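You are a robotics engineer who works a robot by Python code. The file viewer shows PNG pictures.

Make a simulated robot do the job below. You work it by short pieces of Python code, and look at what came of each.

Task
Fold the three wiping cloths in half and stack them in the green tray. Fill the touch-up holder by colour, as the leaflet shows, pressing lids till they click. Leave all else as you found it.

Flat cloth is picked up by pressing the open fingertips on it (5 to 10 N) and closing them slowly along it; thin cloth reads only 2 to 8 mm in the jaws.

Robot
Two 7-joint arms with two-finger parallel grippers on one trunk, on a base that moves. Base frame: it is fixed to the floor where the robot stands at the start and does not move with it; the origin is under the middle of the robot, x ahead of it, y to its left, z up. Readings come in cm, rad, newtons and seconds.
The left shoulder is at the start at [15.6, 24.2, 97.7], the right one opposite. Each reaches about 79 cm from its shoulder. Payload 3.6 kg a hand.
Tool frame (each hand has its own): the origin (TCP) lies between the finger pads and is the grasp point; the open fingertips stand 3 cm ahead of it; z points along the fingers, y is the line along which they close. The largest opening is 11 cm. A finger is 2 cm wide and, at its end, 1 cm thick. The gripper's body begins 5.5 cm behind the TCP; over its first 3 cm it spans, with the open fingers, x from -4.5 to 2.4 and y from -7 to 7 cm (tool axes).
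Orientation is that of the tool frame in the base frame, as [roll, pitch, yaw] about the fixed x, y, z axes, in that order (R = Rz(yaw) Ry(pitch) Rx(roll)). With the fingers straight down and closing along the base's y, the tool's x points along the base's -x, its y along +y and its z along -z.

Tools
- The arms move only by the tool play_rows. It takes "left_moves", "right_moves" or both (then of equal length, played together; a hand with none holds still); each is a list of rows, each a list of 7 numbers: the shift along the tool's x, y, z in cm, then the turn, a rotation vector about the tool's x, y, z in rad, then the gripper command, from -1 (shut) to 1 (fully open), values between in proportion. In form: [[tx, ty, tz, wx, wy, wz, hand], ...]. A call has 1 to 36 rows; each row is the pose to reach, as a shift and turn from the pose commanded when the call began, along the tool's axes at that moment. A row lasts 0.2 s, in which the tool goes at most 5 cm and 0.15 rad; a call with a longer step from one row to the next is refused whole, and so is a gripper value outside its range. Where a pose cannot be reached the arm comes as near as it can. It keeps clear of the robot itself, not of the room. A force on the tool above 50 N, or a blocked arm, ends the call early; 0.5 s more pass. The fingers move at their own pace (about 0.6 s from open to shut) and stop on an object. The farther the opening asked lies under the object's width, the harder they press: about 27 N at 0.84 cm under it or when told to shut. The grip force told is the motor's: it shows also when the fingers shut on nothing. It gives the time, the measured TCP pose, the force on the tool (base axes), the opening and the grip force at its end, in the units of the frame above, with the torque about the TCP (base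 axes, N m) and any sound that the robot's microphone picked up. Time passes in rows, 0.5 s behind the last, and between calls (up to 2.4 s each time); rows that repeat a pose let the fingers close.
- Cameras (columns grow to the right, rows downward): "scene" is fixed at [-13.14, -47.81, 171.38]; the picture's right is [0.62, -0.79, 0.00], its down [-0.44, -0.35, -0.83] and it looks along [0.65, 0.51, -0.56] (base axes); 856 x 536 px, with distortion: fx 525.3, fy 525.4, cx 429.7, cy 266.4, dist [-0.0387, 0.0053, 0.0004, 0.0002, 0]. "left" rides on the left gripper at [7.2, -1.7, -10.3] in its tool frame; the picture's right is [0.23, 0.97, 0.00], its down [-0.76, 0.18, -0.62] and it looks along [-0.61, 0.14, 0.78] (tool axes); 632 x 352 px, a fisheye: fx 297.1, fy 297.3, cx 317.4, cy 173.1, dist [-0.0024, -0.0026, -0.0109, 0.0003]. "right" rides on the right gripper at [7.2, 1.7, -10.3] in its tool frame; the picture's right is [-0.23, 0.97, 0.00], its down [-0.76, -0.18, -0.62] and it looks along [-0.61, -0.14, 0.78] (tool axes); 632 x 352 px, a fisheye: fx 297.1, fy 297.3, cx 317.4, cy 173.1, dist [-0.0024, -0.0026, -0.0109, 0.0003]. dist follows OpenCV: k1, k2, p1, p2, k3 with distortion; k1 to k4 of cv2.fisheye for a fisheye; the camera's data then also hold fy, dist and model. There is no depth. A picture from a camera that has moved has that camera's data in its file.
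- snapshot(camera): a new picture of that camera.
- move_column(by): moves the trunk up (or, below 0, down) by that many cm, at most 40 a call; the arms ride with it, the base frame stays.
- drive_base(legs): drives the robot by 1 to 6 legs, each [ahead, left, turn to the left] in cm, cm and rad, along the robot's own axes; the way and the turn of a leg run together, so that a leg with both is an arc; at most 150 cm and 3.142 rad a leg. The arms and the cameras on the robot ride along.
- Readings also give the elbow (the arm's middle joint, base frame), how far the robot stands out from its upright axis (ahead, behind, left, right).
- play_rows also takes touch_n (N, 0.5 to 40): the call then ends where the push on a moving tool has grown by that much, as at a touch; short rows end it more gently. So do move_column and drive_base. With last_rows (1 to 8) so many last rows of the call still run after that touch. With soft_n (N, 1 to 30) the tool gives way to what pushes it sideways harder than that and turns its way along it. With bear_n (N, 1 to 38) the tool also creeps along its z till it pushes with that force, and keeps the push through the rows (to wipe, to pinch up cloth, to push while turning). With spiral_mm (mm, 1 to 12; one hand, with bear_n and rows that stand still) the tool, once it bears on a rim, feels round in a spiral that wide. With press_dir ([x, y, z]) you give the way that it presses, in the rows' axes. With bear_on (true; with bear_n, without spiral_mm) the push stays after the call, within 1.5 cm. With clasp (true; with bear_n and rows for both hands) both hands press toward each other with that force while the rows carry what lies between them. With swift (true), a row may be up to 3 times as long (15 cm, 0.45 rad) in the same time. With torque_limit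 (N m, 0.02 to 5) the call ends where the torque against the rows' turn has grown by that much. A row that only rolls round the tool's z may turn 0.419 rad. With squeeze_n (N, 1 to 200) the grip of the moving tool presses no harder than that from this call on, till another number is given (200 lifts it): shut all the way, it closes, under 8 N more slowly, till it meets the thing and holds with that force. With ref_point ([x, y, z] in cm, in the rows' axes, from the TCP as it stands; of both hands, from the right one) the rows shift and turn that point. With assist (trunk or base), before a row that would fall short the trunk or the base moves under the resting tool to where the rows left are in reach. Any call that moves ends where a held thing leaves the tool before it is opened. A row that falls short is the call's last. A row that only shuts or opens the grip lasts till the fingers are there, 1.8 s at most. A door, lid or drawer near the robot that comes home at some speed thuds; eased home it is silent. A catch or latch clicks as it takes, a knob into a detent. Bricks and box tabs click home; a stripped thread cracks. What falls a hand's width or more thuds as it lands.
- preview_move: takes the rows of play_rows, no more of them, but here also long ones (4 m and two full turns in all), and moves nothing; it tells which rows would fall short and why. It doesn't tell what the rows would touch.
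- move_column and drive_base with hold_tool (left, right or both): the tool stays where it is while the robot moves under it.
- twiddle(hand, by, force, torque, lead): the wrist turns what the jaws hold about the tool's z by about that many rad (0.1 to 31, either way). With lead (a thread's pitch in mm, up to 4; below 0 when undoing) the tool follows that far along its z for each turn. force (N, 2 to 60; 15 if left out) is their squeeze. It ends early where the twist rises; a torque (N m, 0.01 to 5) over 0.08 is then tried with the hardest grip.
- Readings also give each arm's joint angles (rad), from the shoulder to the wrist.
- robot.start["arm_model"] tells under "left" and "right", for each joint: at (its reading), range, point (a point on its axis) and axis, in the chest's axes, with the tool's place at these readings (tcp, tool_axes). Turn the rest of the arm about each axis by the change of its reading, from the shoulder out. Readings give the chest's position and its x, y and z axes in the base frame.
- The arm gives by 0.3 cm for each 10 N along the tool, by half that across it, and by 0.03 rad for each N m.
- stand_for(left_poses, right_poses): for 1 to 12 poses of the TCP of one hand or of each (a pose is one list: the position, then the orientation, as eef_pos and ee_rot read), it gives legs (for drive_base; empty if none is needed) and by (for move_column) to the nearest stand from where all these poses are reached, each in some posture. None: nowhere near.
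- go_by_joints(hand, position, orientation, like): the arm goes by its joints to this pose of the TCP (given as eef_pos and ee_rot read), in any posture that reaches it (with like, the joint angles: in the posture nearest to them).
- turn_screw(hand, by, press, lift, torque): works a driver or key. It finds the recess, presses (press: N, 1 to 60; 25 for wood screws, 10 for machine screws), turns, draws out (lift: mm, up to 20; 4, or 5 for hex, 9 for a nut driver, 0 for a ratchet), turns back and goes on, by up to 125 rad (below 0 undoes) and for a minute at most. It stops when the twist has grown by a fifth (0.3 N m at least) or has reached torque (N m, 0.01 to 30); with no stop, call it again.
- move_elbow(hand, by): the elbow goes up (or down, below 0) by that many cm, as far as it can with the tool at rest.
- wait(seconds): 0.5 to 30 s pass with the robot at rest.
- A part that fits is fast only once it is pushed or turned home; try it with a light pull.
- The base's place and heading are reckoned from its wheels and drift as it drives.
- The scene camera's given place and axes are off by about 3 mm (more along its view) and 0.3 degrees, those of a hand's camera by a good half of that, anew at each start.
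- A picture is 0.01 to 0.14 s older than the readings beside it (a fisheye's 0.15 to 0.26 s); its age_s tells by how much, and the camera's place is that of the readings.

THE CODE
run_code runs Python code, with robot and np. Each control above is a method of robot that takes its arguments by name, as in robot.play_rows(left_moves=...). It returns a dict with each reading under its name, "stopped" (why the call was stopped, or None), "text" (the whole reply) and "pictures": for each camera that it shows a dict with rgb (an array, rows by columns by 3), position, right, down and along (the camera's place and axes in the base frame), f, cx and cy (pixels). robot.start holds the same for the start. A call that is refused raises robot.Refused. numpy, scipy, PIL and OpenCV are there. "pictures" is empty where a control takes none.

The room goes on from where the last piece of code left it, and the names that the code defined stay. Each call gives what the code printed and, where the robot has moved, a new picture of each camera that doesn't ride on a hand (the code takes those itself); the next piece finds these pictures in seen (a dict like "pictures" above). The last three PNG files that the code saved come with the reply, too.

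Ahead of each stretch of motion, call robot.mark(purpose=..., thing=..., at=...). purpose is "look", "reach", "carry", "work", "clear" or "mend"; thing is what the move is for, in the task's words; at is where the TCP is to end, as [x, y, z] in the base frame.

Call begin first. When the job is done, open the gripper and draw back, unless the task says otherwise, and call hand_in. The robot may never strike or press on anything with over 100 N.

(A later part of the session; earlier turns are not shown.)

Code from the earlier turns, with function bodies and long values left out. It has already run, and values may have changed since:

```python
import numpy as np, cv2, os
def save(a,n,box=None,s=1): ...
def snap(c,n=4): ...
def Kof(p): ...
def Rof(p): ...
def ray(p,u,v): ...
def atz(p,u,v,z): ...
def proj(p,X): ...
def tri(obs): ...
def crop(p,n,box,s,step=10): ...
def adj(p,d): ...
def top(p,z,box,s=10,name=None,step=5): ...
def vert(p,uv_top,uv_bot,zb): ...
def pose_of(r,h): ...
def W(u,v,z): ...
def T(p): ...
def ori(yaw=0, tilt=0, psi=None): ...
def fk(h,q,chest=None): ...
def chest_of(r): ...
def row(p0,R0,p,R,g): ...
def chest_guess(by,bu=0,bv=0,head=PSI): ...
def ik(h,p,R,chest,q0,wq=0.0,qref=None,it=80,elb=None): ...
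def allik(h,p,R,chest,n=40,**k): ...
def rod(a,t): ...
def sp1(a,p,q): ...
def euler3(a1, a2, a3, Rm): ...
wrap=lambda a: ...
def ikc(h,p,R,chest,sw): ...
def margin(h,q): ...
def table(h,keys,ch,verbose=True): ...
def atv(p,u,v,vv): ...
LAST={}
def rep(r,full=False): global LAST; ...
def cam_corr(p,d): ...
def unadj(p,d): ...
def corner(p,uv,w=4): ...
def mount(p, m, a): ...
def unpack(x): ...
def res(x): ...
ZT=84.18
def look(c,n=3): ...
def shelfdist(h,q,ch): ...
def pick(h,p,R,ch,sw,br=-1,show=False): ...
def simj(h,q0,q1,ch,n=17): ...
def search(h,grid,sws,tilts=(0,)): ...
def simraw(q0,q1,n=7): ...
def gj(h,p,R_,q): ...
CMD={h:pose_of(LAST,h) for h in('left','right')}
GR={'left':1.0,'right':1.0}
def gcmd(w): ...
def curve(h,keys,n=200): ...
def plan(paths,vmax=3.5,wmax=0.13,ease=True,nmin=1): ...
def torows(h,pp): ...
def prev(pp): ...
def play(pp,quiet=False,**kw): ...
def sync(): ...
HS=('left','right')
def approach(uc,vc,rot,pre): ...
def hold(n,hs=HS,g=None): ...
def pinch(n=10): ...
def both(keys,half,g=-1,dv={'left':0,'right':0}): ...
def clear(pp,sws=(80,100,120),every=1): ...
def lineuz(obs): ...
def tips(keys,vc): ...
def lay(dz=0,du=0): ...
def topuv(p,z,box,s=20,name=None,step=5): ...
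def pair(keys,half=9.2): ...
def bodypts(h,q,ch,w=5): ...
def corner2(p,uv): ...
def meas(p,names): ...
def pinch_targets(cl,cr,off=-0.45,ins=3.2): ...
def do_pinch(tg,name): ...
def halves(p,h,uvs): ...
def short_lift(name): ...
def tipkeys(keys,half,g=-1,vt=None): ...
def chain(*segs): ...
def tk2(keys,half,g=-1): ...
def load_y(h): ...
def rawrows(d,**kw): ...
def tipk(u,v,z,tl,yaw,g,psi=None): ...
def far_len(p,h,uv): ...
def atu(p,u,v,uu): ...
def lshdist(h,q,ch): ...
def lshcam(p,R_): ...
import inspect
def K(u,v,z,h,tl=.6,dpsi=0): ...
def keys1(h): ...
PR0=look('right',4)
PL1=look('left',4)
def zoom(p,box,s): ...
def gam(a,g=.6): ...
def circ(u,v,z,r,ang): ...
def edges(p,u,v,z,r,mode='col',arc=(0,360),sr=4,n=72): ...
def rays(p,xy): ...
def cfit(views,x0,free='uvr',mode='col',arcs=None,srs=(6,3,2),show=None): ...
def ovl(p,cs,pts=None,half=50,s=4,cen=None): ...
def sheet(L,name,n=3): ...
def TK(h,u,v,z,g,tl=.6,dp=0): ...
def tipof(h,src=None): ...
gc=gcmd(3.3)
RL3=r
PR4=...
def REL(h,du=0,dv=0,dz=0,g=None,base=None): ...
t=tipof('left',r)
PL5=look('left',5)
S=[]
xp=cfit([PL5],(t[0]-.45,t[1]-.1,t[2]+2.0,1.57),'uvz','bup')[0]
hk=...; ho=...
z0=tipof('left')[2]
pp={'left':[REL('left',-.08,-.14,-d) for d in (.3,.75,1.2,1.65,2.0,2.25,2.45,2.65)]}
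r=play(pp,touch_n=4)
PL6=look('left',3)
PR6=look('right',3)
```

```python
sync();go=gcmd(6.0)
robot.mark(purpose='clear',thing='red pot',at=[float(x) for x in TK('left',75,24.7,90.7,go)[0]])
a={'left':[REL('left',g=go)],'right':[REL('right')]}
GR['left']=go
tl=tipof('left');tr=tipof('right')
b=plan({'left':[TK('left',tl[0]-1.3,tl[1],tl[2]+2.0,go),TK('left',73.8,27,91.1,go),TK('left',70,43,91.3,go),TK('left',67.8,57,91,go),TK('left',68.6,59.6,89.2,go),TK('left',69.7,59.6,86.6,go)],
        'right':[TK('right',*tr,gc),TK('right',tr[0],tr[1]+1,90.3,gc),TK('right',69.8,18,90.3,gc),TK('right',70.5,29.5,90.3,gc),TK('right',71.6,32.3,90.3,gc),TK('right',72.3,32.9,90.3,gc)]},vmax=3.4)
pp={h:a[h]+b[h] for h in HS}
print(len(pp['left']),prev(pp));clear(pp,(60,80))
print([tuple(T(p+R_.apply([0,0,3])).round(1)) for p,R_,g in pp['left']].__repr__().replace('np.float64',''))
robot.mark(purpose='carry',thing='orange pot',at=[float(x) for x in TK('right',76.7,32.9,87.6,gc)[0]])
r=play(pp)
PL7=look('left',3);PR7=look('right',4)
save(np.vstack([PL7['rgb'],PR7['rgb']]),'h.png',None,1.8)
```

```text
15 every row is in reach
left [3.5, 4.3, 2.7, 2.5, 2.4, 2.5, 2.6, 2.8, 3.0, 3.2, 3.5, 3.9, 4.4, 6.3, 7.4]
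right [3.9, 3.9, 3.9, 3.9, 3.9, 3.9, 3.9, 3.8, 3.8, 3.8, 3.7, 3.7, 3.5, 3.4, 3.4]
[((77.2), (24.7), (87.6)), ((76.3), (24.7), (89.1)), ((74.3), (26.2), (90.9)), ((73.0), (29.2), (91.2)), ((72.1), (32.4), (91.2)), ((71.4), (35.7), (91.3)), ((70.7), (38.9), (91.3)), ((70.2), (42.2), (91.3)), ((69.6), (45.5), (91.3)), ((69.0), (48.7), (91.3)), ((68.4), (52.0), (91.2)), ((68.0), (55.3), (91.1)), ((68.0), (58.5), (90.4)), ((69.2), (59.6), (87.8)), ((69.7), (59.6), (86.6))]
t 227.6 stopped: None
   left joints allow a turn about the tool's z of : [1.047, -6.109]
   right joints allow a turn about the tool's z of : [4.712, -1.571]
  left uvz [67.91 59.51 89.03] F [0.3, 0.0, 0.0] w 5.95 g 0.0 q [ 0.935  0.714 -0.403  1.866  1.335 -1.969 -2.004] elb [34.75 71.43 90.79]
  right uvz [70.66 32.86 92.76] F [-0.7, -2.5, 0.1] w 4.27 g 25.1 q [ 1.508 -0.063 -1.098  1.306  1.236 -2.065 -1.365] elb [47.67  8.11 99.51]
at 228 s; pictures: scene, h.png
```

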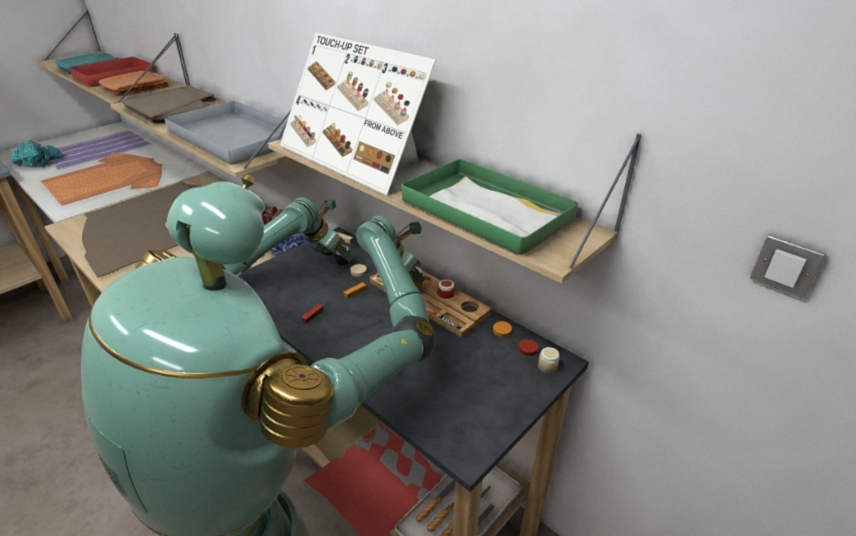

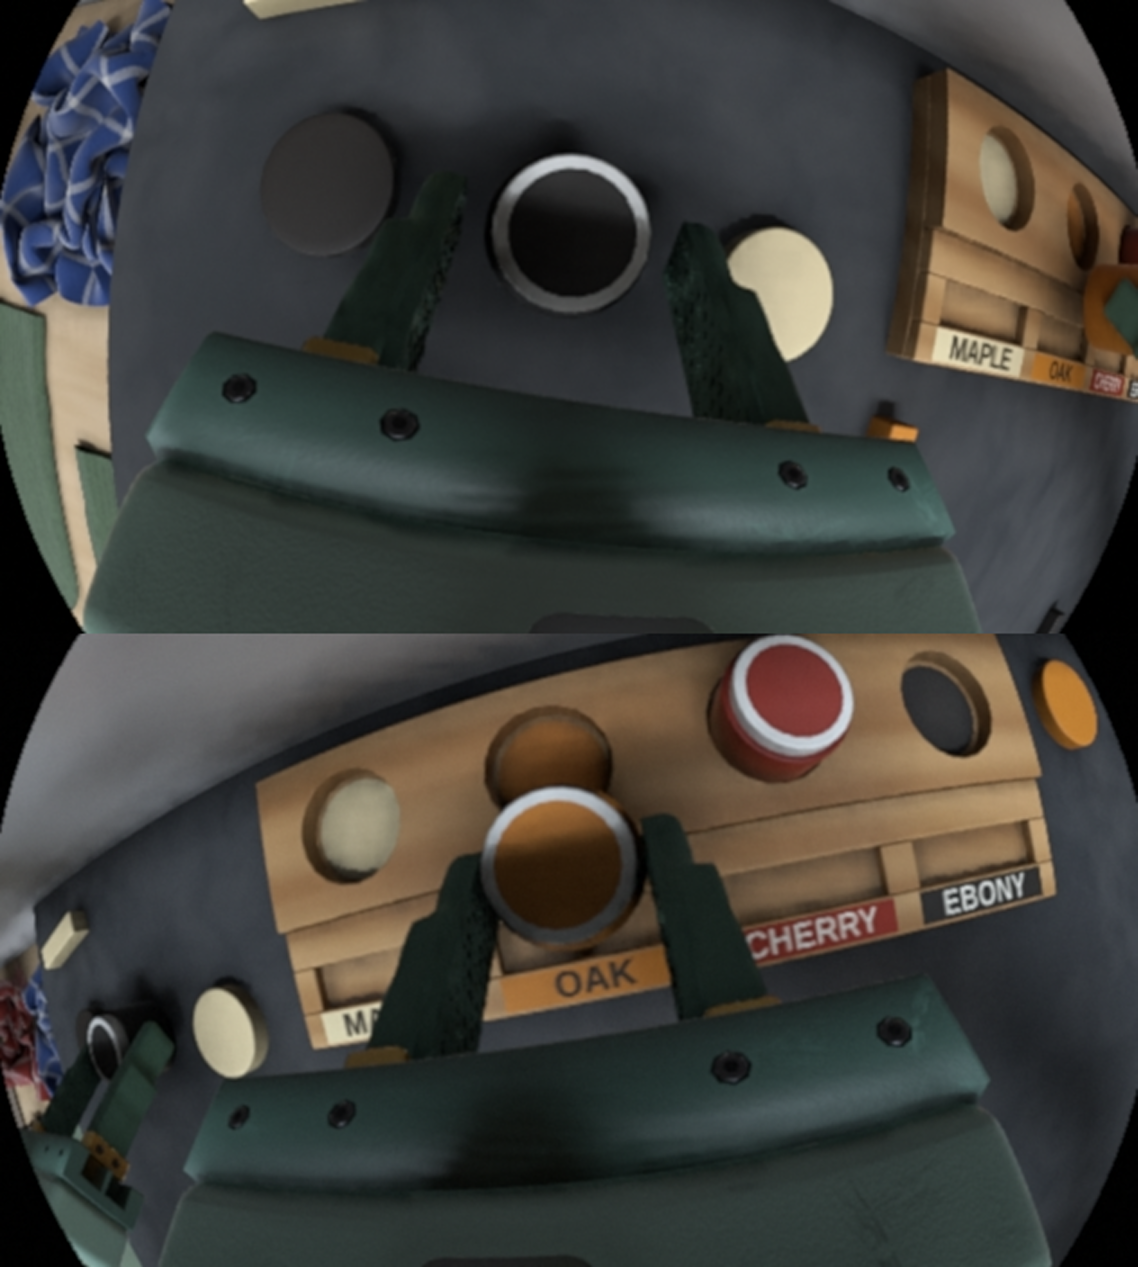

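```python
S=[];t=tipof('right',r)
xp=cfit([PR7],(t[0]-.3,t[1]+.15,t[2]+2.3,1.57),'uvz','bup',show=S)[0];print(t,xp)
for z in (86.4,86.7):
    ho=cfit([PR7],(76.6,33,z,2.33),'uvr','up',arcs=[(-115,115)],srs=(5,2,2),show=S);hc=cfit([PR7],(76.45,41.2,z,2.33),'uvr','col',srs=(4,2,2),show=S);hk=cfit([PR7],(76.9,16.6,z,2.33),'uvr','col',srs=(4,2,2),show=S)
    print(ho,hc,hk,sep='\n')
print('pot r',cfit([PR7],(76.7,24.8,89.7,1.57),'uvz','bup',srs=(8,3,2),show=S))
print('pot k',cfit([PL7],(69.3,59.6,88.7,1.57),'uvz','bup',show=S),tipof('left',r))
sheet(S[:4]+S[-2:],'a.png',3)
```

```text
[72.36 32.85 90.29] [72.054 33.02  92.646  1.57 ]
(array([76.336, 33.517, 86.4  ,  2.404]), 72, 72)
(array([76.354, 41.224, 86.4  ,  2.194]), 22, 36)
(array([76.672, 16.549, 86.4  ,  2.408]), 70, 71)
(array([76.249, 33.481, 86.7  ,  2.366]), 72, 72)
(array([76.287, 41.025, 86.7  ,  2.181]), 23, 39)
(array([76.579, 16.781, 86.7  ,  2.37 ]), 70, 71)
pot r (array([76.27 , 25.185, 90.284,  1.57 ]), 72, 72)
pot k (array([69.323, 59.563, 88.709,  1.57 ]), 72, 72) [69.6  59.5  86.55]
at 228 s; pictures: a.png
```

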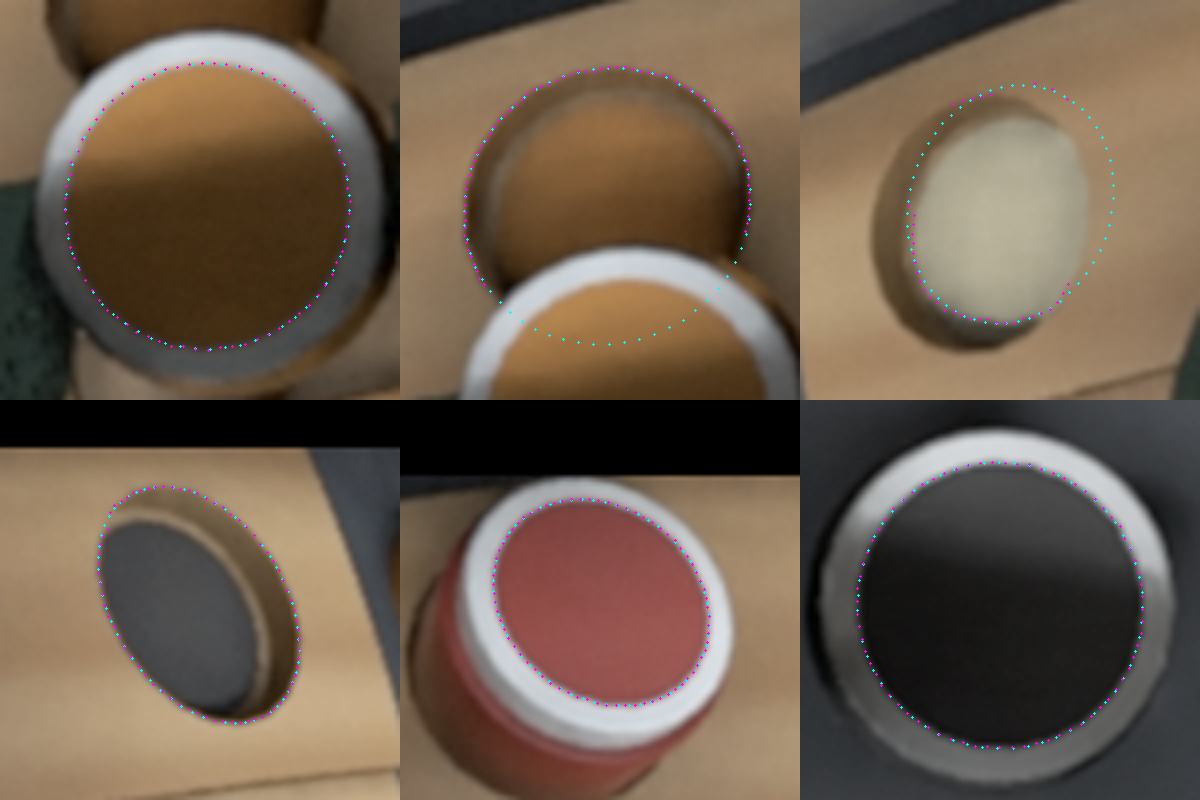

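```python
ZH=87.0
def feats(p,L):
    o=[]
    for kind,x in L:
        if kind=='hole': y,n,m=cfit([p],(x[0],x[1],x[2],2.32),'uv','col',srs=(3,2,2))
        elif kind=='pot': y,n,m=cfit([p],(x[0],x[1],x[2],1.57),'uv','bup',srs=(5,2,2))
        elif kind=='lid': y,n,m=cfit([p],(x[0],x[1],x[2],2.3),'uv','col',srs=(3,2,2))
        o.append((kind,y[:3],n,m))
    return o
F0=feats(PR7,[('hole',(76.0,41.8,ZH)),('hole',(76.5,17,ZH)),('pot',(76.27,25.18,90.28))]);print(F0)
tg=cfit([PR7],(76.16,33.45,ZH,2.32),'uv','up',arcs=[(-115,115)],srs=(3,2,2))[0];print(tg)
d=tg[:2]-xp[:2]
sync()
pp=plan({'right':[REL('right',d[0]*.65,d[1]*.7,-.1),REL('right',d[0],d[1],-.55)]},vmax=1.6)
n=len(pp['right']);pp['left']=[REL('left',.03,.06,0,gcmd(5.2))]+[REL('left',.03,.06,0,gc)]*(n-1)
r=play(pp)
PR8=look('right',4);t=tipof('right',r)
xp=cfit([PR8],(t[0]-.3,t[1]+.15,t[2]+2.3,1.57),'uvz','bup')[0]
F1=feats(PR8,[(k,x) for k,x,_,_ in F0]);print(F1)
dr=np.array([b[1]-a[1] for a,b in zip(F0,F1)]);print(dr)
print('corr',tg[:2]+dr[[0,2]].mean(0)[:2]-xp[:2],xp)
save(PR8['rgb'],'h.png',None,1.8)
```

```text
[('hole', array([76.004, 41.604, 87.   ]), 69, 71), ('hole', array([76.483, 17.01 , 87.   ]), 69, 70), ('pot', array([76.271, 25.184, 90.28 ]), 72, 72)]
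[76.171 33.445 87.     2.32 ]
t 228.9 stopped: None
   left joints allow a turn about the tool's z of : [1.047, -6.109]
   right joints allow a turn about the tool's z of : [4.887, -1.396]
  left uvz [67.96 59.5  89.07] F [0.0, -0.4, 0.3] w 4.26 g 26.0 q [ 0.939  0.714 -0.405  1.862  1.339 -1.97  -2.004] elb [34.83 71.44 90.8 ]
  right uvz [74.79 33.24 92.18] F [-0.5, -2.2, 0.3] w 4.27 g 25.0 q [ 1.566 -0.131 -1.101  1.044  1.147 -1.854 -1.566] elb [ 47.79  10.26 101.4 ]
[('hole', array([76.214, 41.64 , 87.   ]), 57, 59), ('hole', array([76.654, 17.032, 87.   ]), 70, 71), ('pot', array([76.464, 25.208, 90.28 ]), 72, 72)]
[[0.21  0.036 0.   ]
 [0.171 0.022 0.   ]
 [0.193 0.024 0.   ]]
corr [0.184 0.066] [76.188 33.409 92.053  1.57 ]
at 229 s; pictures: scene, h.png
```

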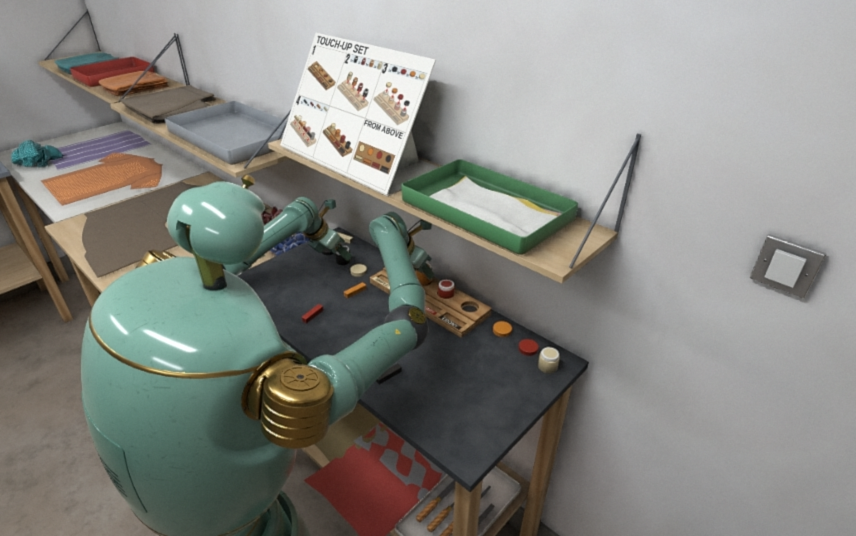

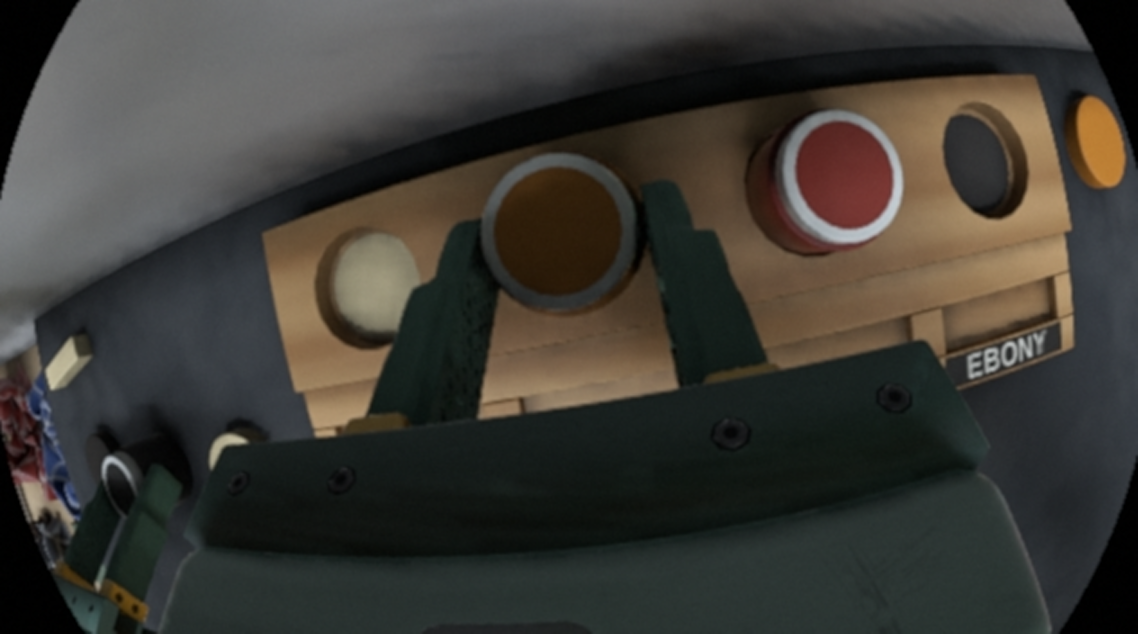

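```python
def lower(h,du,dv,depth,tn=4):
    sync();z0=tipof(h)[2]
    ds=[.15]+list(np.arange(.55,depth-.45,.45))+[depth-.2,depth,depth+.2,depth+.4]
    r=play({h:[REL(h,du,dv,-d) for d in ds]},touch_n=tn)
    print('sank',round(z0-tipof(h,r)[2],2),tipof(h,r));return r
r=lower('right',.18,.06,1.8)
PR9=look('right',3)
print(cfit([PR9],(76.4,33.45,90.3,1.57),'uvz','bup'),cfit([PR9],(76.46,25.2,90.3,1.57),'uvz','bup'))
save(PR9['rgb'],'h.png',None,1.8)
```

```text
off right 0.51 0.002
t 231.0 stopped: stopped in row 7 (right hand): the force on the tool changed by as much as was asked; the commanded pose now lies on the row's line, as far along as the tool got
   right joints allow a turn about the tool's z of : [4.887, -1.396]
   stopped in row 7 (right hand) : the force on the tool changed by as much as was asked; the commanded pose now lies on the row's line, as far along as the tool got
  left uvz [67.93 59.51 89.07] F [-0.4, 0.2, 0.2] w 4.26 g 25.3 q [ 0.939  0.714 -0.405  1.862  1.339 -1.972 -2.004] elb [34.83 71.44 90.8 ]
  right uvz [74.97 33.35 90.49] F [-1.2, -2.2, 0.8] w 4.26 g 25.3 q [ 1.543 -0.133 -1.119  1.025  1.114 -1.803 -1.581] elb [ 47.59  10.31 100.61]
sank 1.7 [76.66 33.33 88.01]
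(array([76.377, 33.493, 90.391,  1.57 ]), 72, 72) (array([76.324, 25.23 , 90.384,  1.57 ]), 72, 72)
at 231 s; pictures: scene, h.png
```

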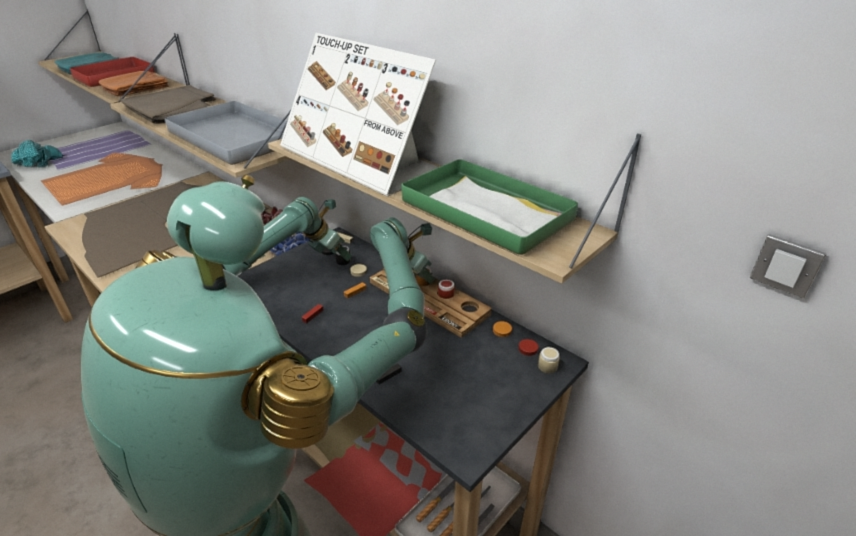

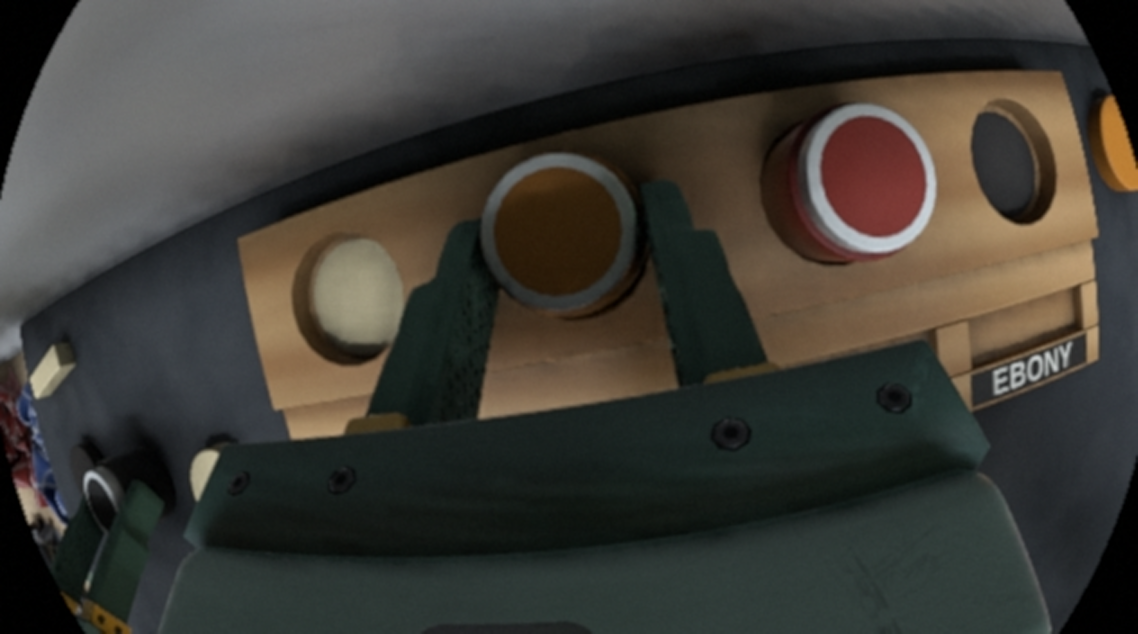

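```python
print('pot_c',cfit([PR4],(73.9,-8.3,88.85,1.57),'uv','bup',srs=(6,3,2)),cfit([PR0],(73.9,-8.3,88.9,1.57),'uvz','bup',srs=(8,3,2)))
pc=cfit([PR0],(73.9,-8.3,88.9,1.57),'uv','bup',srs=(8,3,2))[0];print(pc)
pc2=cfit([PR4],(73.9,-8.3,88.85,1.57),'uv','bup',srs=(6,3,2))[0]
```

```text
pot_c (array([74.224, -8.22 , 88.85 ,  1.57 ]), 62, 62) (array([74.192, -8.23 , 89.103,  1.57 ]), 45, 45)
[74.278 -8.216 88.9    1.57 ]
at 231 s; pictures: none, as the robot has not moved
```

```python
sync()
robot.mark(purpose='clear',thing='orange pot',at=[float(x) for x in TK('right',74.5,33,91.3,go)[0]])
a={'right':[REL('right',g=go)],'left':[REL('left')]}
GR['right']=go
tl=tipof('left');tr=tipof('right')
b=plan({'right':[TK('right',tr[0]-1.3,tr[1],tr[2]+2.0,go),TK('right',73,31,91.5,go),TK('right',70.8,15,91.5,go),TK('right',71.5,-3,91.3,go),TK('right',72.3,-7.2,90.9,go),TK('right',73.4,-8.25,89.2,go),TK('right',74.55,-8.3,86.7,go)],
        'left':[TK('left',tl[0],tl[1],88.3,gc),TK('left',69.4,58,90.2,gc),TK('left',69,42.5,90.4,gc,dp=-.1),TK('left',69.6,25,90.4,gc,dp=-.25),TK('left',70.6,19.6,90.3,gc,dp=-.3),TK('left',71.7,17.7,90.2,gc,dp=-.3),TK('left',72.7,17,90.1,gc,dp=-.3)]},vmax=3.6)
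pp={h:a[h]+b[h] for h in HS}
def showp(pp,h): print(h,[[round(float(x),1) for x in T(p+R_.apply([0,0,3]))] for p,R_,g in pp[h]])
print(len(pp['left']),prev(pp));clear(pp,(60,80));showp(pp,'left');showp(pp,'right')
robot.mark(purpose='carry',thing='black pot',at=[float(x) for x in TK('left',77.1,16.3,87.6,gc,dp=-.3)[0]])
r=play(pp)
PL10=look('left',4);PR10=look('right',3)
save(np.vstack([PL10['rgb'],PR10['rgb']]),'h.png',None,1.8)
```

```text
17 every row is in reach
left [7.4, 6.2, 4.3, 4.0, 4.0, 4.0, 4.0, 4.0, 4.0, 3.9, 3.9, 3.8, 3.7, 3.6, 3.5, 3.5, 3.6]
right [3.9, 4.1, 2.3, 2.2, 2.2, 2.3, 2.4, 2.4, 2.4, 2.4, 2.4, 2.4, 2.4, 2.5, 2.9, 5.7, 6.1]
left [[69.6, 59.5, 86.6], [69.6, 59.5, 87.8], [69.5, 58.6, 89.9], [69.3, 56.1, 90.3], [69.1, 52.9, 90.3], [69.0, 49.5, 90.4], [69.0, 46.0, 90.4], [69.0, 42.5, 90.4], [69.0, 39.3, 90.4], [69.1, 36.1, 90.4], [69.2, 32.9, 90.4], [69.3, 29.5, 90.4], [69.5, 26.1, 90.4], [69.9, 22.6, 90.4], [70.8, 19.2, 90.3], [72.2, 17.2, 90.2], [72.7, 17.0, 90.1]]
right [[76.7, 33.3, 88.0], [75.8, 33.4, 89.5], [73.5, 31.8, 91.3], [72.2, 28.7, 91.5], [71.5, 25.3, 91.5], [71.1, 21.9, 91.5], [70.9, 18.5, 91.5], [70.8, 15.0, 91.5], [70.8, 11.6, 91.5], [70.9, 8.2, 91.5], [71.0, 4.7, 91.4], [71.2, 1.3, 91.4], [71.4, -2.1, 91.3], [71.8, -5.0, 91.2], [72.4, -7.5, 90.8], [74.0, -8.3, 88.0], [74.5, -8.3, 86.7]]
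t 235.1 stopped: None
   left joints allow a turn about the tool's z of : [1.222, -5.061]
   right joints allow a turn about the tool's z of : [6.283, -0.698]
  left uvz [71.09 17.45 92.48] F [0.1, -0.2, -1.2] w 4.26 g 25.2 q [ 1.438 -0.197 -0.951  1.173  1.072 -1.869 -1.847] elb [46.15 43.52 98.21]
  right uvz [73.02 -8.37 89.03] F [-0.6, -2.1, 1.1] w 5.95 g 0.0 q [ 1.131  0.833 -0.621  1.604  1.349 -1.674 -2.196] elb [ 36.66 -18.45  95.6 ]
at 235 s; pictures: scene, h.png
```

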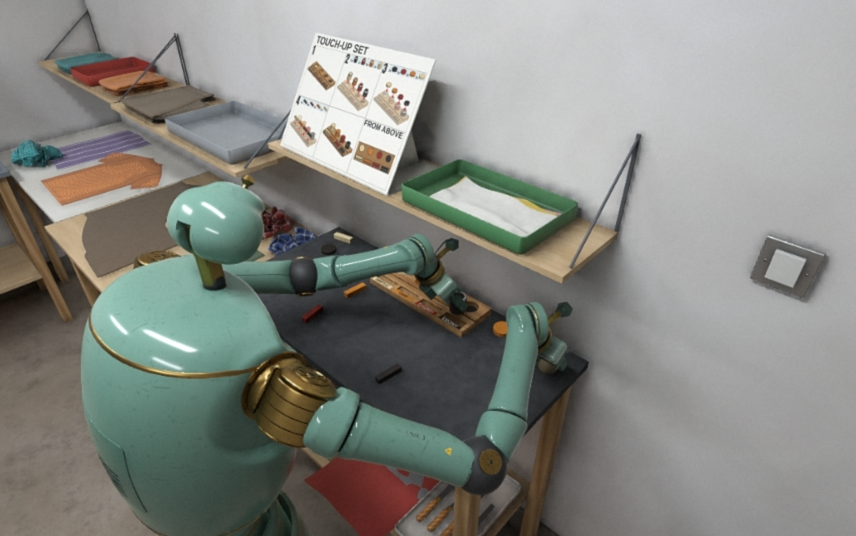

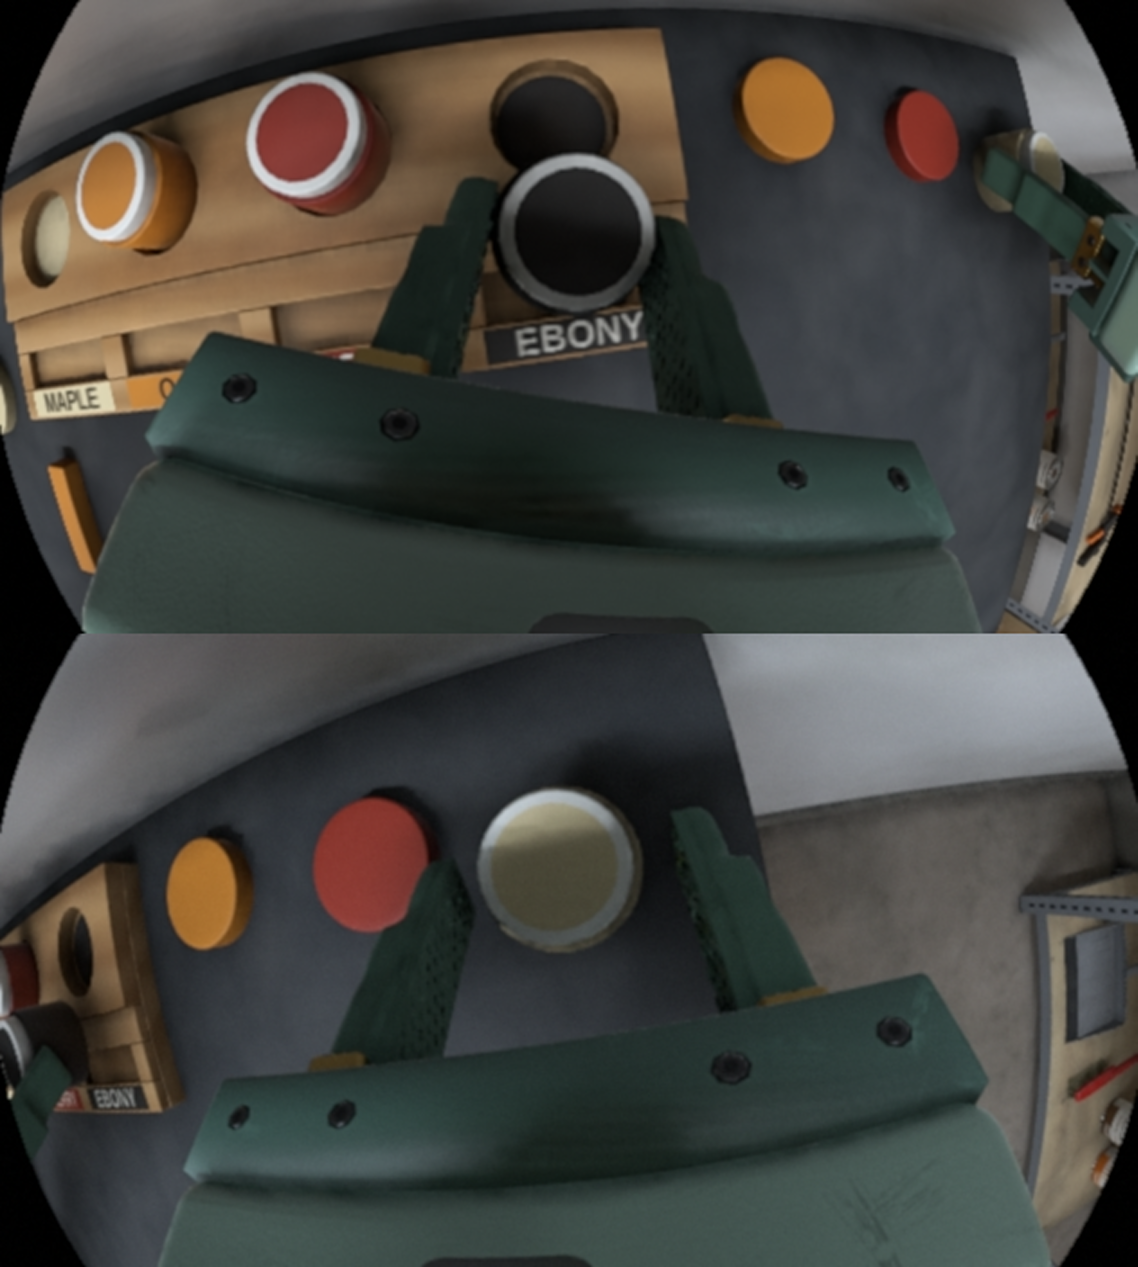

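```python
S=[];t=tipof('left',r)
xp=cfit([PL10],(t[0]-.25,t[1]+.05,t[2]+2.15,1.57),'uvz','bup',show=S)[0];print(t,xp)
fr=cfit([PL10],(76.6,24.6,89.75,1.57),'uvz','bup',srs=(8,3,2),show=S);print('pot r',fr)
print('pot o',cfit([PL10],(76.5,32.7,89.75,1.57),'uvz','bup',srs=(8,3,2),show=S))
ZH=fr[0][2]-3.3
print(cfit([PL10],(76.85,16.35,ZH,2.32),'uvr','up',arcs=[(-120,100)],srs=(5,2,2),show=S))
print('lid o',cfit([PL10],(77,6.3,85.3,2.3),'uvz','rdown',srs=(8,3,2),show=S))
print('pot c',cfit([PR10],(74.25,-8.25,88.85,1.57),'uvz','bup',show=S),tipof('right',r))
sheet(S,'a.png',3)
```

```text
[72.72 16.95 90.01] [72.501 16.954 92.107  1.57 ]
pot r (array([76.782, 24.666, 89.57 ,  1.57 ]), 72, 72)
pot o (array([76.811, 33.037, 89.393,  1.57 ]), 72, 72)
(array([76.977, 16.498, 86.27 ,  2.348]), 72, 72)
lid o (array([77.472,  6.27 , 85.361,  2.3  ]), 71, 71)
pot c (array([74.391, -8.078, 88.897,  1.57 ]), 72, 72) [74.72 -8.36 86.56]
at 235 s; pictures: a.png
```

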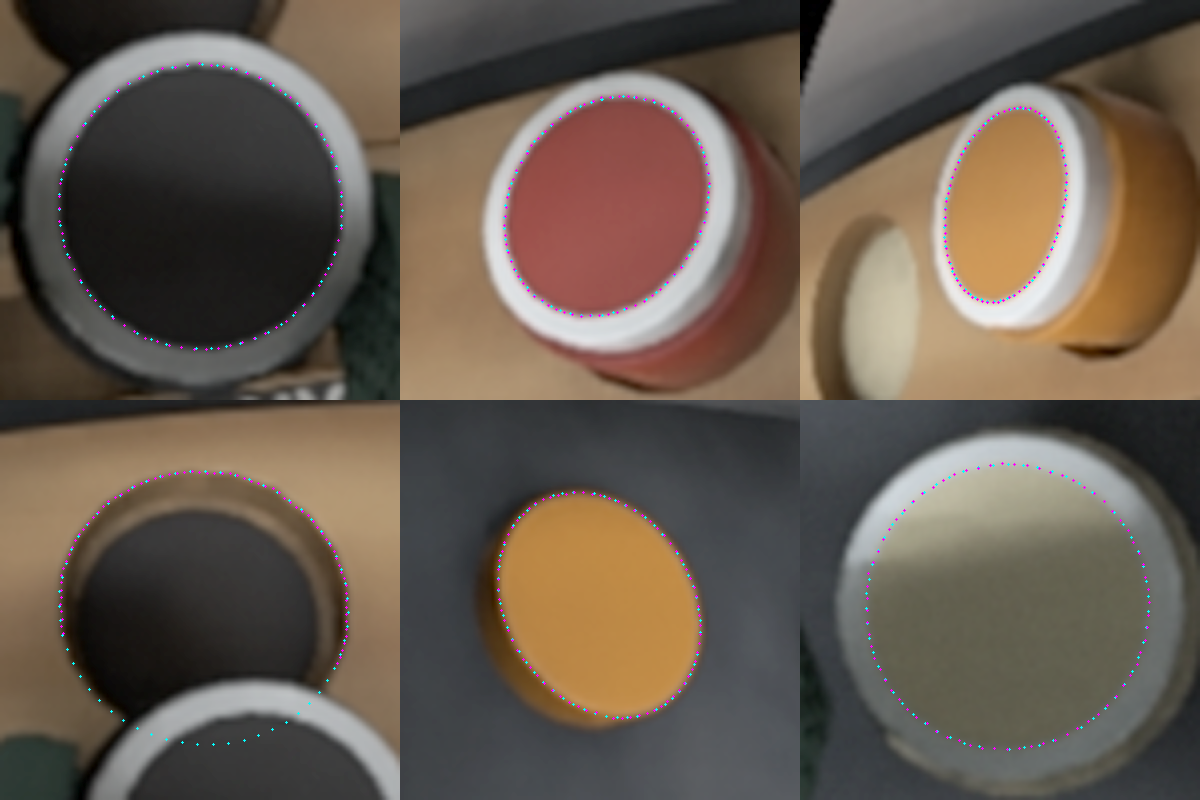

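```python
def feats(p,L):
    o=[]
    for kind,x in L:
        if kind=='hole': y,n,m=cfit([p],(x[0],x[1],x[2],2.32),'uv','col',srs=(3,2,2))
        elif kind=='pot': y,n,m=cfit([p],(x[0],x[1],x[2],1.57),'uv','bup',srs=(5,2,2))
        elif kind=='lid': y,n,m=cfit([p],(x[0],x[1],x[2],2.3),'uv','rdown',srs=(4,2,2))
        o.append((kind,y[:3],n,m))
    return o
tg=cfit([PL10],(76.95,16.5,86.4,2.32),'uv','up',arcs=[(-120,100)],srs=(3,2,2))[0]
F0=feats(PL10,[('pot',(76.78,24.67,89.6)),('lid',(77.47,6.27,85.36))])
d=tg[:2]-xp[:2];print(tg,d)
sync();t0=tipof('left')
pp=plan({'left':[REL('left',d[0]*.65,d[1]*.7,-.1),REL('left',d[0],d[1],-.6)]},vmax=1.6)
n=len(pp['left']);pp['right']=[REL('right',0,.12,.05,gcmd(5.2))]+[REL('right',0,.12,.05,gc)]*(n-1)
r=play(pp)
PL11=look('left',4);t=tipof('left',r)
xq=cfit([PL11],(*(xp[:3]+t-t0),1.57),'uvz','bup')[0]
F1=feats(PL11,[(k,x) for k,x,_,_ in F0]);print(F0,F1,sep='\n')
dr=np.array([b[1]-a[1] for a,b in zip(F0,F1)]);print(dr)
co=tg[:2]+dr.mean(0)[:2]-xq[:2];print('corr',co,xq)
if np.abs(co).max()<.35 and np.abs(dr[0]-dr[1]).max()<.2:
    r=lower('left',co[0],co[1],xq[2]-89.65)
    PL12=look('left',3)
    print(cfit([PL12],(tg[0],tg[1],89.65,1.57),'uvz','bup'),cfit([PL12],(76.8,24.67,89.65,1.57),'uvz','bup'))
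    save(PL12['rgb'],'h.png',None,1.8)
```

```text
[76.955 16.511 86.4    2.32 ] [ 4.454 -0.443]
t 236.4 stopped: None
   left joints allow a turn about the tool's z of : [1.047, -5.061]
   right joints allow a turn about the tool's z of : [6.283, -0.698]
  left uvz [75.58 17.   91.94] F [-0.4, 0.3, -0.8] w 4.26 g 25.7 q [ 1.539 -0.276 -0.949  0.843  1.016 -1.623 -2.058] elb [ 46.29  41.12 101.4 ]
  right uvz [72.99 -8.22 89.06] F [-0.5, -2.4, 1.1] w 4.24 g 26.1 q [ 1.131  0.833 -0.623  1.607  1.349 -1.677 -2.189] elb [ 36.66 -18.45  95.6 ]
[('pot', array([76.772, 24.655, 89.6  ]), 72, 72), ('lid', array([77.473,  6.27 , 85.36 ]), 71, 71)]
[('pot', array([76.793, 24.542, 89.6  ]), 72, 72), ('lid', array([77.496,  6.111, 85.36 ]), 71, 72)]
[[ 0.021 -0.113  0.   ]
 [ 0.023 -0.159  0.   ]]
corr [-0.008 -0.112] [76.985 16.487 91.566  1.57 ]
  off left 0.52 0.002
t 238.5 stopped: stopped in row 8 (left hand): the force on the tool changed by as much as was asked; the commanded pose now lies on the row's line, as far along as the tool got
   left joints allow a turn about the tool's z of : [1.047, -5.236]
   stopped in row 8 (left hand) : the force on the tool changed by as much as was asked; the commanded pose now lies on the row's line, as far along as the tool got
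  left uvz [75.54 16.94 90.14] F [-0.8, 0.1, -0.1] w 4.26 g 25.5 q [ 1.513 -0.276 -0.967  0.831  0.99  -1.581 -2.066] elb [ 46.07  41.11 100.49]
  right uvz [72.98 -8.23 89.07] F [-0.7, -2.3, 0.9] w 4.24 g 26.2 q [ 1.131  0.833 -0.623  1.607  1.349 -1.677 -2.189] elb [ 36.66 -18.45  95.6 ]
sank 1.81 [77.16 16.45 87.66]
(array([76.944, 16.419, 89.769,  1.57 ]), 72, 72) (array([76.673, 24.575, 89.652,  1.57 ]), 64, 64)
at 238 s; pictures: scene, h.png
```

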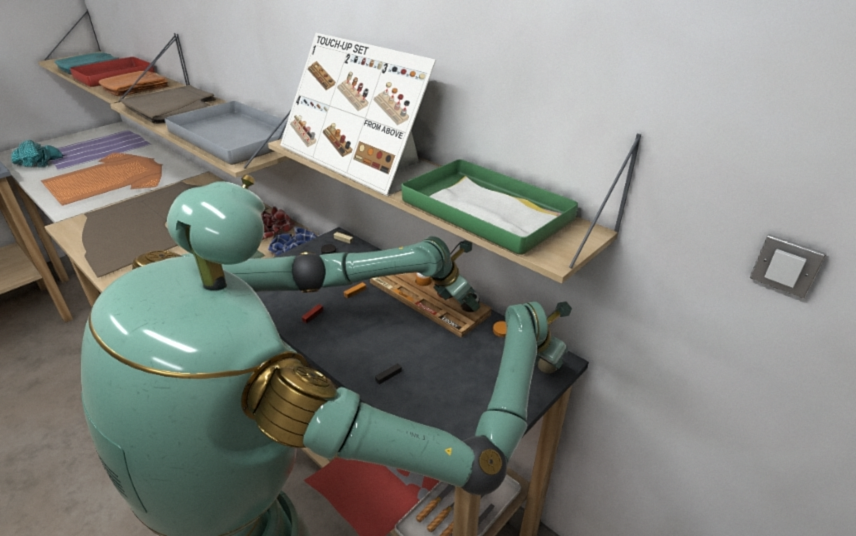

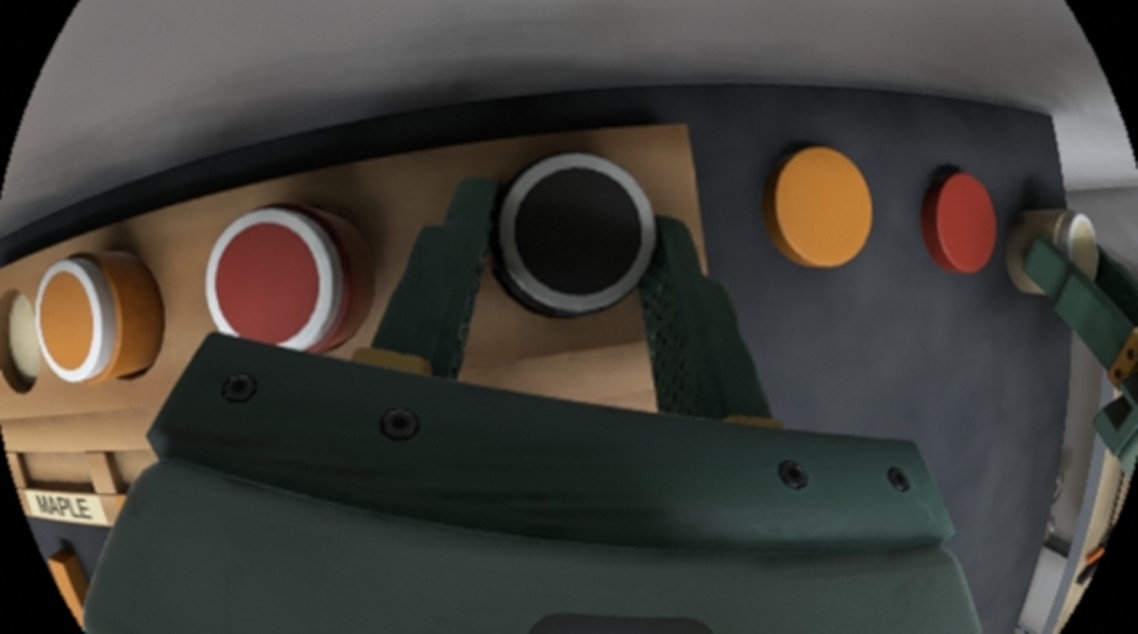

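```python
S=[]
print('lid_k',cfit([PL7],(69.9,66.9,85.35,2.3),'uvr','col',srs=(6,3,2),show=S),cfit([PL1],(69.9,66.9,85.35,2.3),'uvr','col',srs=(6,3,2),show=S))
print('lid_c',cfit([PL7],(69.1,51.8,85.35,2.3),'uvr','down',arcs=[(130,390)],srs=(6,3,2),show=S))
S.append(ovl(PL10,[(77.47,6.27,85.36,2.3),(77.47,6.27,84.2,2.3)]))
S.append(ovl(PR10,[(77.1,6.6,85.5,2.3)],half=50))
S.append(ovl(PR10,[(76,-1.6,85.5,2.3)],half=50))
sheet(S,'a.png',3)
def tabledist(h,q,ch):
    t,Rt,pts,axs=fk(h,q,ch);best=1e9
    for a,b in ((pts[1],pts[3]),(pts[3],pts[5])):
        for f in np.linspace(0,1,21):
            u,v,z=T(a*(1-f)+b*f);best=min(best,np.linalg.norm([max(38-u,0),max(v-77,-15-v,0),max(z-ZT,0)]))
    return round(float(best),1)
def swiv(h,r):
    ch=chest_of(r);p,R_=pose_of(r,h);q0=np.array(r[h+'_joint angles'])
    L=[(np.abs(q-q0).max(),sw) for sw in range(0,150,2) for q in [pick(h,p,R_,ch,sw)] if q is not None];return min(L)[1]
ch=chest_of(LAST);print('now',[swiv(h,LAST) for h in HS],[swiv(h,RL3) for h in HS])
for nm,h,k in (('pot_k','left',(69.6,59.5,86.55)),('lid_k','left',(70.4,66.9,84.9)),('lid_c','left',(69.6,51.8,84.9)),('lid_o','right',(77.5,6.6,84.9)),('lid_r','right',(76.5,-1.6,84.9))):
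    p,R_,_=TK(h,*k,0);print(nm,[(sw,T(fk(h,q,ch)[2][3]).round(0).tolist(),tabledist(h,q,ch)) for sw in (30,40,50,60) for q in [pick(h,p,R_,ch,sw)]])
```

```text
lid_k (array([69.76 , 67.144, 85.35 ,  2.276]), 66, 68) (array([69.718, 67.086, 85.35 ,  2.281]), 61, 69)
lid_c (array([69.046, 51.849, 85.35 ,  2.303]), 52, 53)
now [48, 56] [50, 56]
pot_k [(30, [35.0, 67.0, 87.0], 3.9), (40, [35.0, 70.0, 89.0], 5.9), (50, [35.0, 72.0, 92.0], 8.5), (60, [34.0, 75.0, 95.0], 11.5)]
lid_k [(30, [34.0, 69.0, 87.0], 5.1), (40, [33.0, 72.0, 90.0], 7.2), (50, [32.0, 74.0, 92.0], 9.5), (60, [32.0, 76.0, 95.0], 12.2)]
lid_c [(30, [37.0, 63.0, 86.0], 2.2), (40, [37.0, 66.0, 88.0], 4.2), (50, [37.0, 69.0, 91.0], 6.8), (60, [38.0, 71.0, 94.0], 10.0)]
lid_o [(30, [42.0, -4.0, 89.0], 5.3), (40, [42.0, -7.0, 91.0], 7.1), (50, [43.0, -9.0, 94.0], 9.4), (60, [43.0, -11.0, 96.0], 12.0)]
lid_r [(30, [40.0, -9.0, 89.0], 4.8), (40, [40.0, -11.0, 91.0], 6.7), (50, [40.0, -14.0, 93.0], 9.0), (60, [40.0, -16.0, 96.0], 11.8)]
at 238 s; pictures: a.png
```

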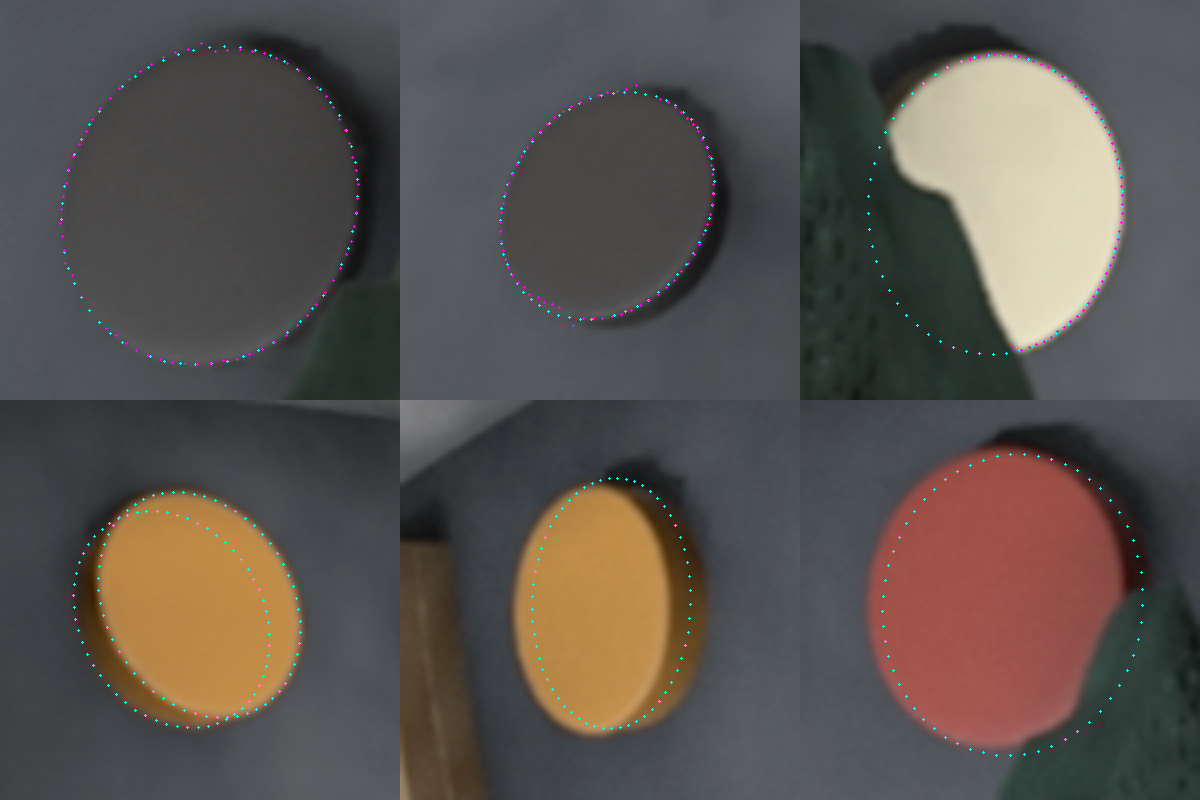

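```python
sync();gl=gcmd(6.2)
robot.mark(purpose='clear',thing='black pot',at=[float(x) for x in TK('left',74.5,17.5,91,go,dp=-.3)[0]])
a={'left':[REL('left',g=go)],'right':[REL('right')]}
GR['left']=go
tl=tipof('left');tr=tipof('right')
b=plan({'left':[TK('left',tl[0]-1.3,tl[1]+.4,tl[2]+2.0,go,dp=-.3),TK('left',72.8,18.8,91.1,go,dp=-.28),TK('left',70.2,26,91.2,go,dp=-.22),TK('left',69,44,90.8,gl,dp=-.08),TK('left',68.7,61,89.6,gl),TK('left',69.3,66.4,88,gl),TK('left',70.3,67.1,85.7,gl)],
        'right':[TK('right',tr[0],tr[1],88.3,gc),TK('right',74,-6.5,90.2,gc),TK('right',71.8,0,90.4,gc,dp=.03),TK('right',69.6,17.5,90.6,gc,dp=.15),TK('right',69.6,34,90.7,gc,dp=.28),TK('right',70.6,39.2,90.7,gc,dp=.3),TK('right',72.2,41.2,90.5,gc,dp=.3)]},vmax=3.6)
pp={h:a[h]+b[h] for h in HS}
print(len(pp['left']),prev(pp));clear(pp,(50,70));showp(pp,'left');showp(pp,'right')
robot.mark(purpose='carry',thing='cream pot',at=[float(x) for x in TK('right',76.5,41.7,88,gc,dp=.3)[0]])
r=play(pp)
PL13=look('left',4);PR13=look('right',4)
print([swiv(h,r) for h in HS],tabledist('left',np.array(r['left_joint angles']),chest_of(r)))
save(np.vstack([PL13['rgb'],PR13['rgb']]),'h.png',None,1.8)
```

```text
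19 every row is in reach
left [2.9, 3.7, 2.8, 2.5, 2.7, 2.8, 2.9, 3.1, 3.3, 3.5, 3.6, 3.8, 4.1, 4.3, 4.6, 4.9, 5.5, 7.1, 8.2]
right [5.9, 5.9, 3.8, 3.3, 3.3, 3.3, 3.3, 3.4, 3.4, 3.5, 3.6, 3.6, 3.6, 3.5, 3.4, 3.3, 3.2, 3.1, 3.1]
left [[77.2, 16.4, 87.7], [76.3, 16.7, 89.1], [73.8, 17.9, 90.8], [71.8, 20.6, 91.2], [70.6, 23.9, 91.2], [70.1, 27.2, 91.2], [69.8, 30.7, 91.2], [69.6, 34.1, 91.1], [69.4, 37.6, 91.0], [69.2, 41.0, 90.9], [69.0, 44.4, 90.8], [68.8, 47.9, 90.7], [68.7, 51.3, 90.5], [68.7, 54.7, 90.2], [68.7, 58.1, 89.9], [68.7, 61.5, 89.5], [68.9, 64.8, 88.8], [69.8, 66.9, 86.9], [70.3, 67.1, 85.7]]
right [[74.7, -8.2, 86.6], [74.7, -8.2, 87.8], [74.3, -7.3, 89.8], [73.4, -4.9, 90.3], [72.3, -2.0, 90.4], [71.6, 1.2, 90.4], [71.1, 4.5, 90.5], [70.7, 7.8, 90.5], [70.2, 11.2, 90.5], [69.9, 14.6, 90.6], [69.6, 17.9, 90.6], [69.4, 21.2, 90.6], [69.3, 24.6, 90.7], [69.3, 27.9, 90.7], [69.5, 31.2, 90.7], [69.6, 34.5, 90.7], [70.0, 37.3, 90.7], [71.3, 40.3, 90.6], [72.2, 41.2, 90.5]]
t 243.1 stopped: None
   left joints allow a turn about the tool's z of : [0.698, -6.283]
   right joints allow a turn about the tool's z of : [4.887, -1.222]
  left uvz [68.53 67.11 88.05] F [0.1, 0.0, 0.0] w 6.26 g 0.0 q [ 0.857  0.78  -0.246  1.735  1.339 -1.833 -2.278] elb [32.48 73.24 90.99]
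  right uvz [70.58 40.81 92.9 ] F [-1.0, -2.7, -0.3] w 4.24 g 26.7 q [ 1.543 -0.227 -1.091  1.08   1.154 -1.782 -1.778] elb [ 46.82  13.17 101.  ]
[44, 56] 8.6
at 243 s; pictures: scene, h.png
```

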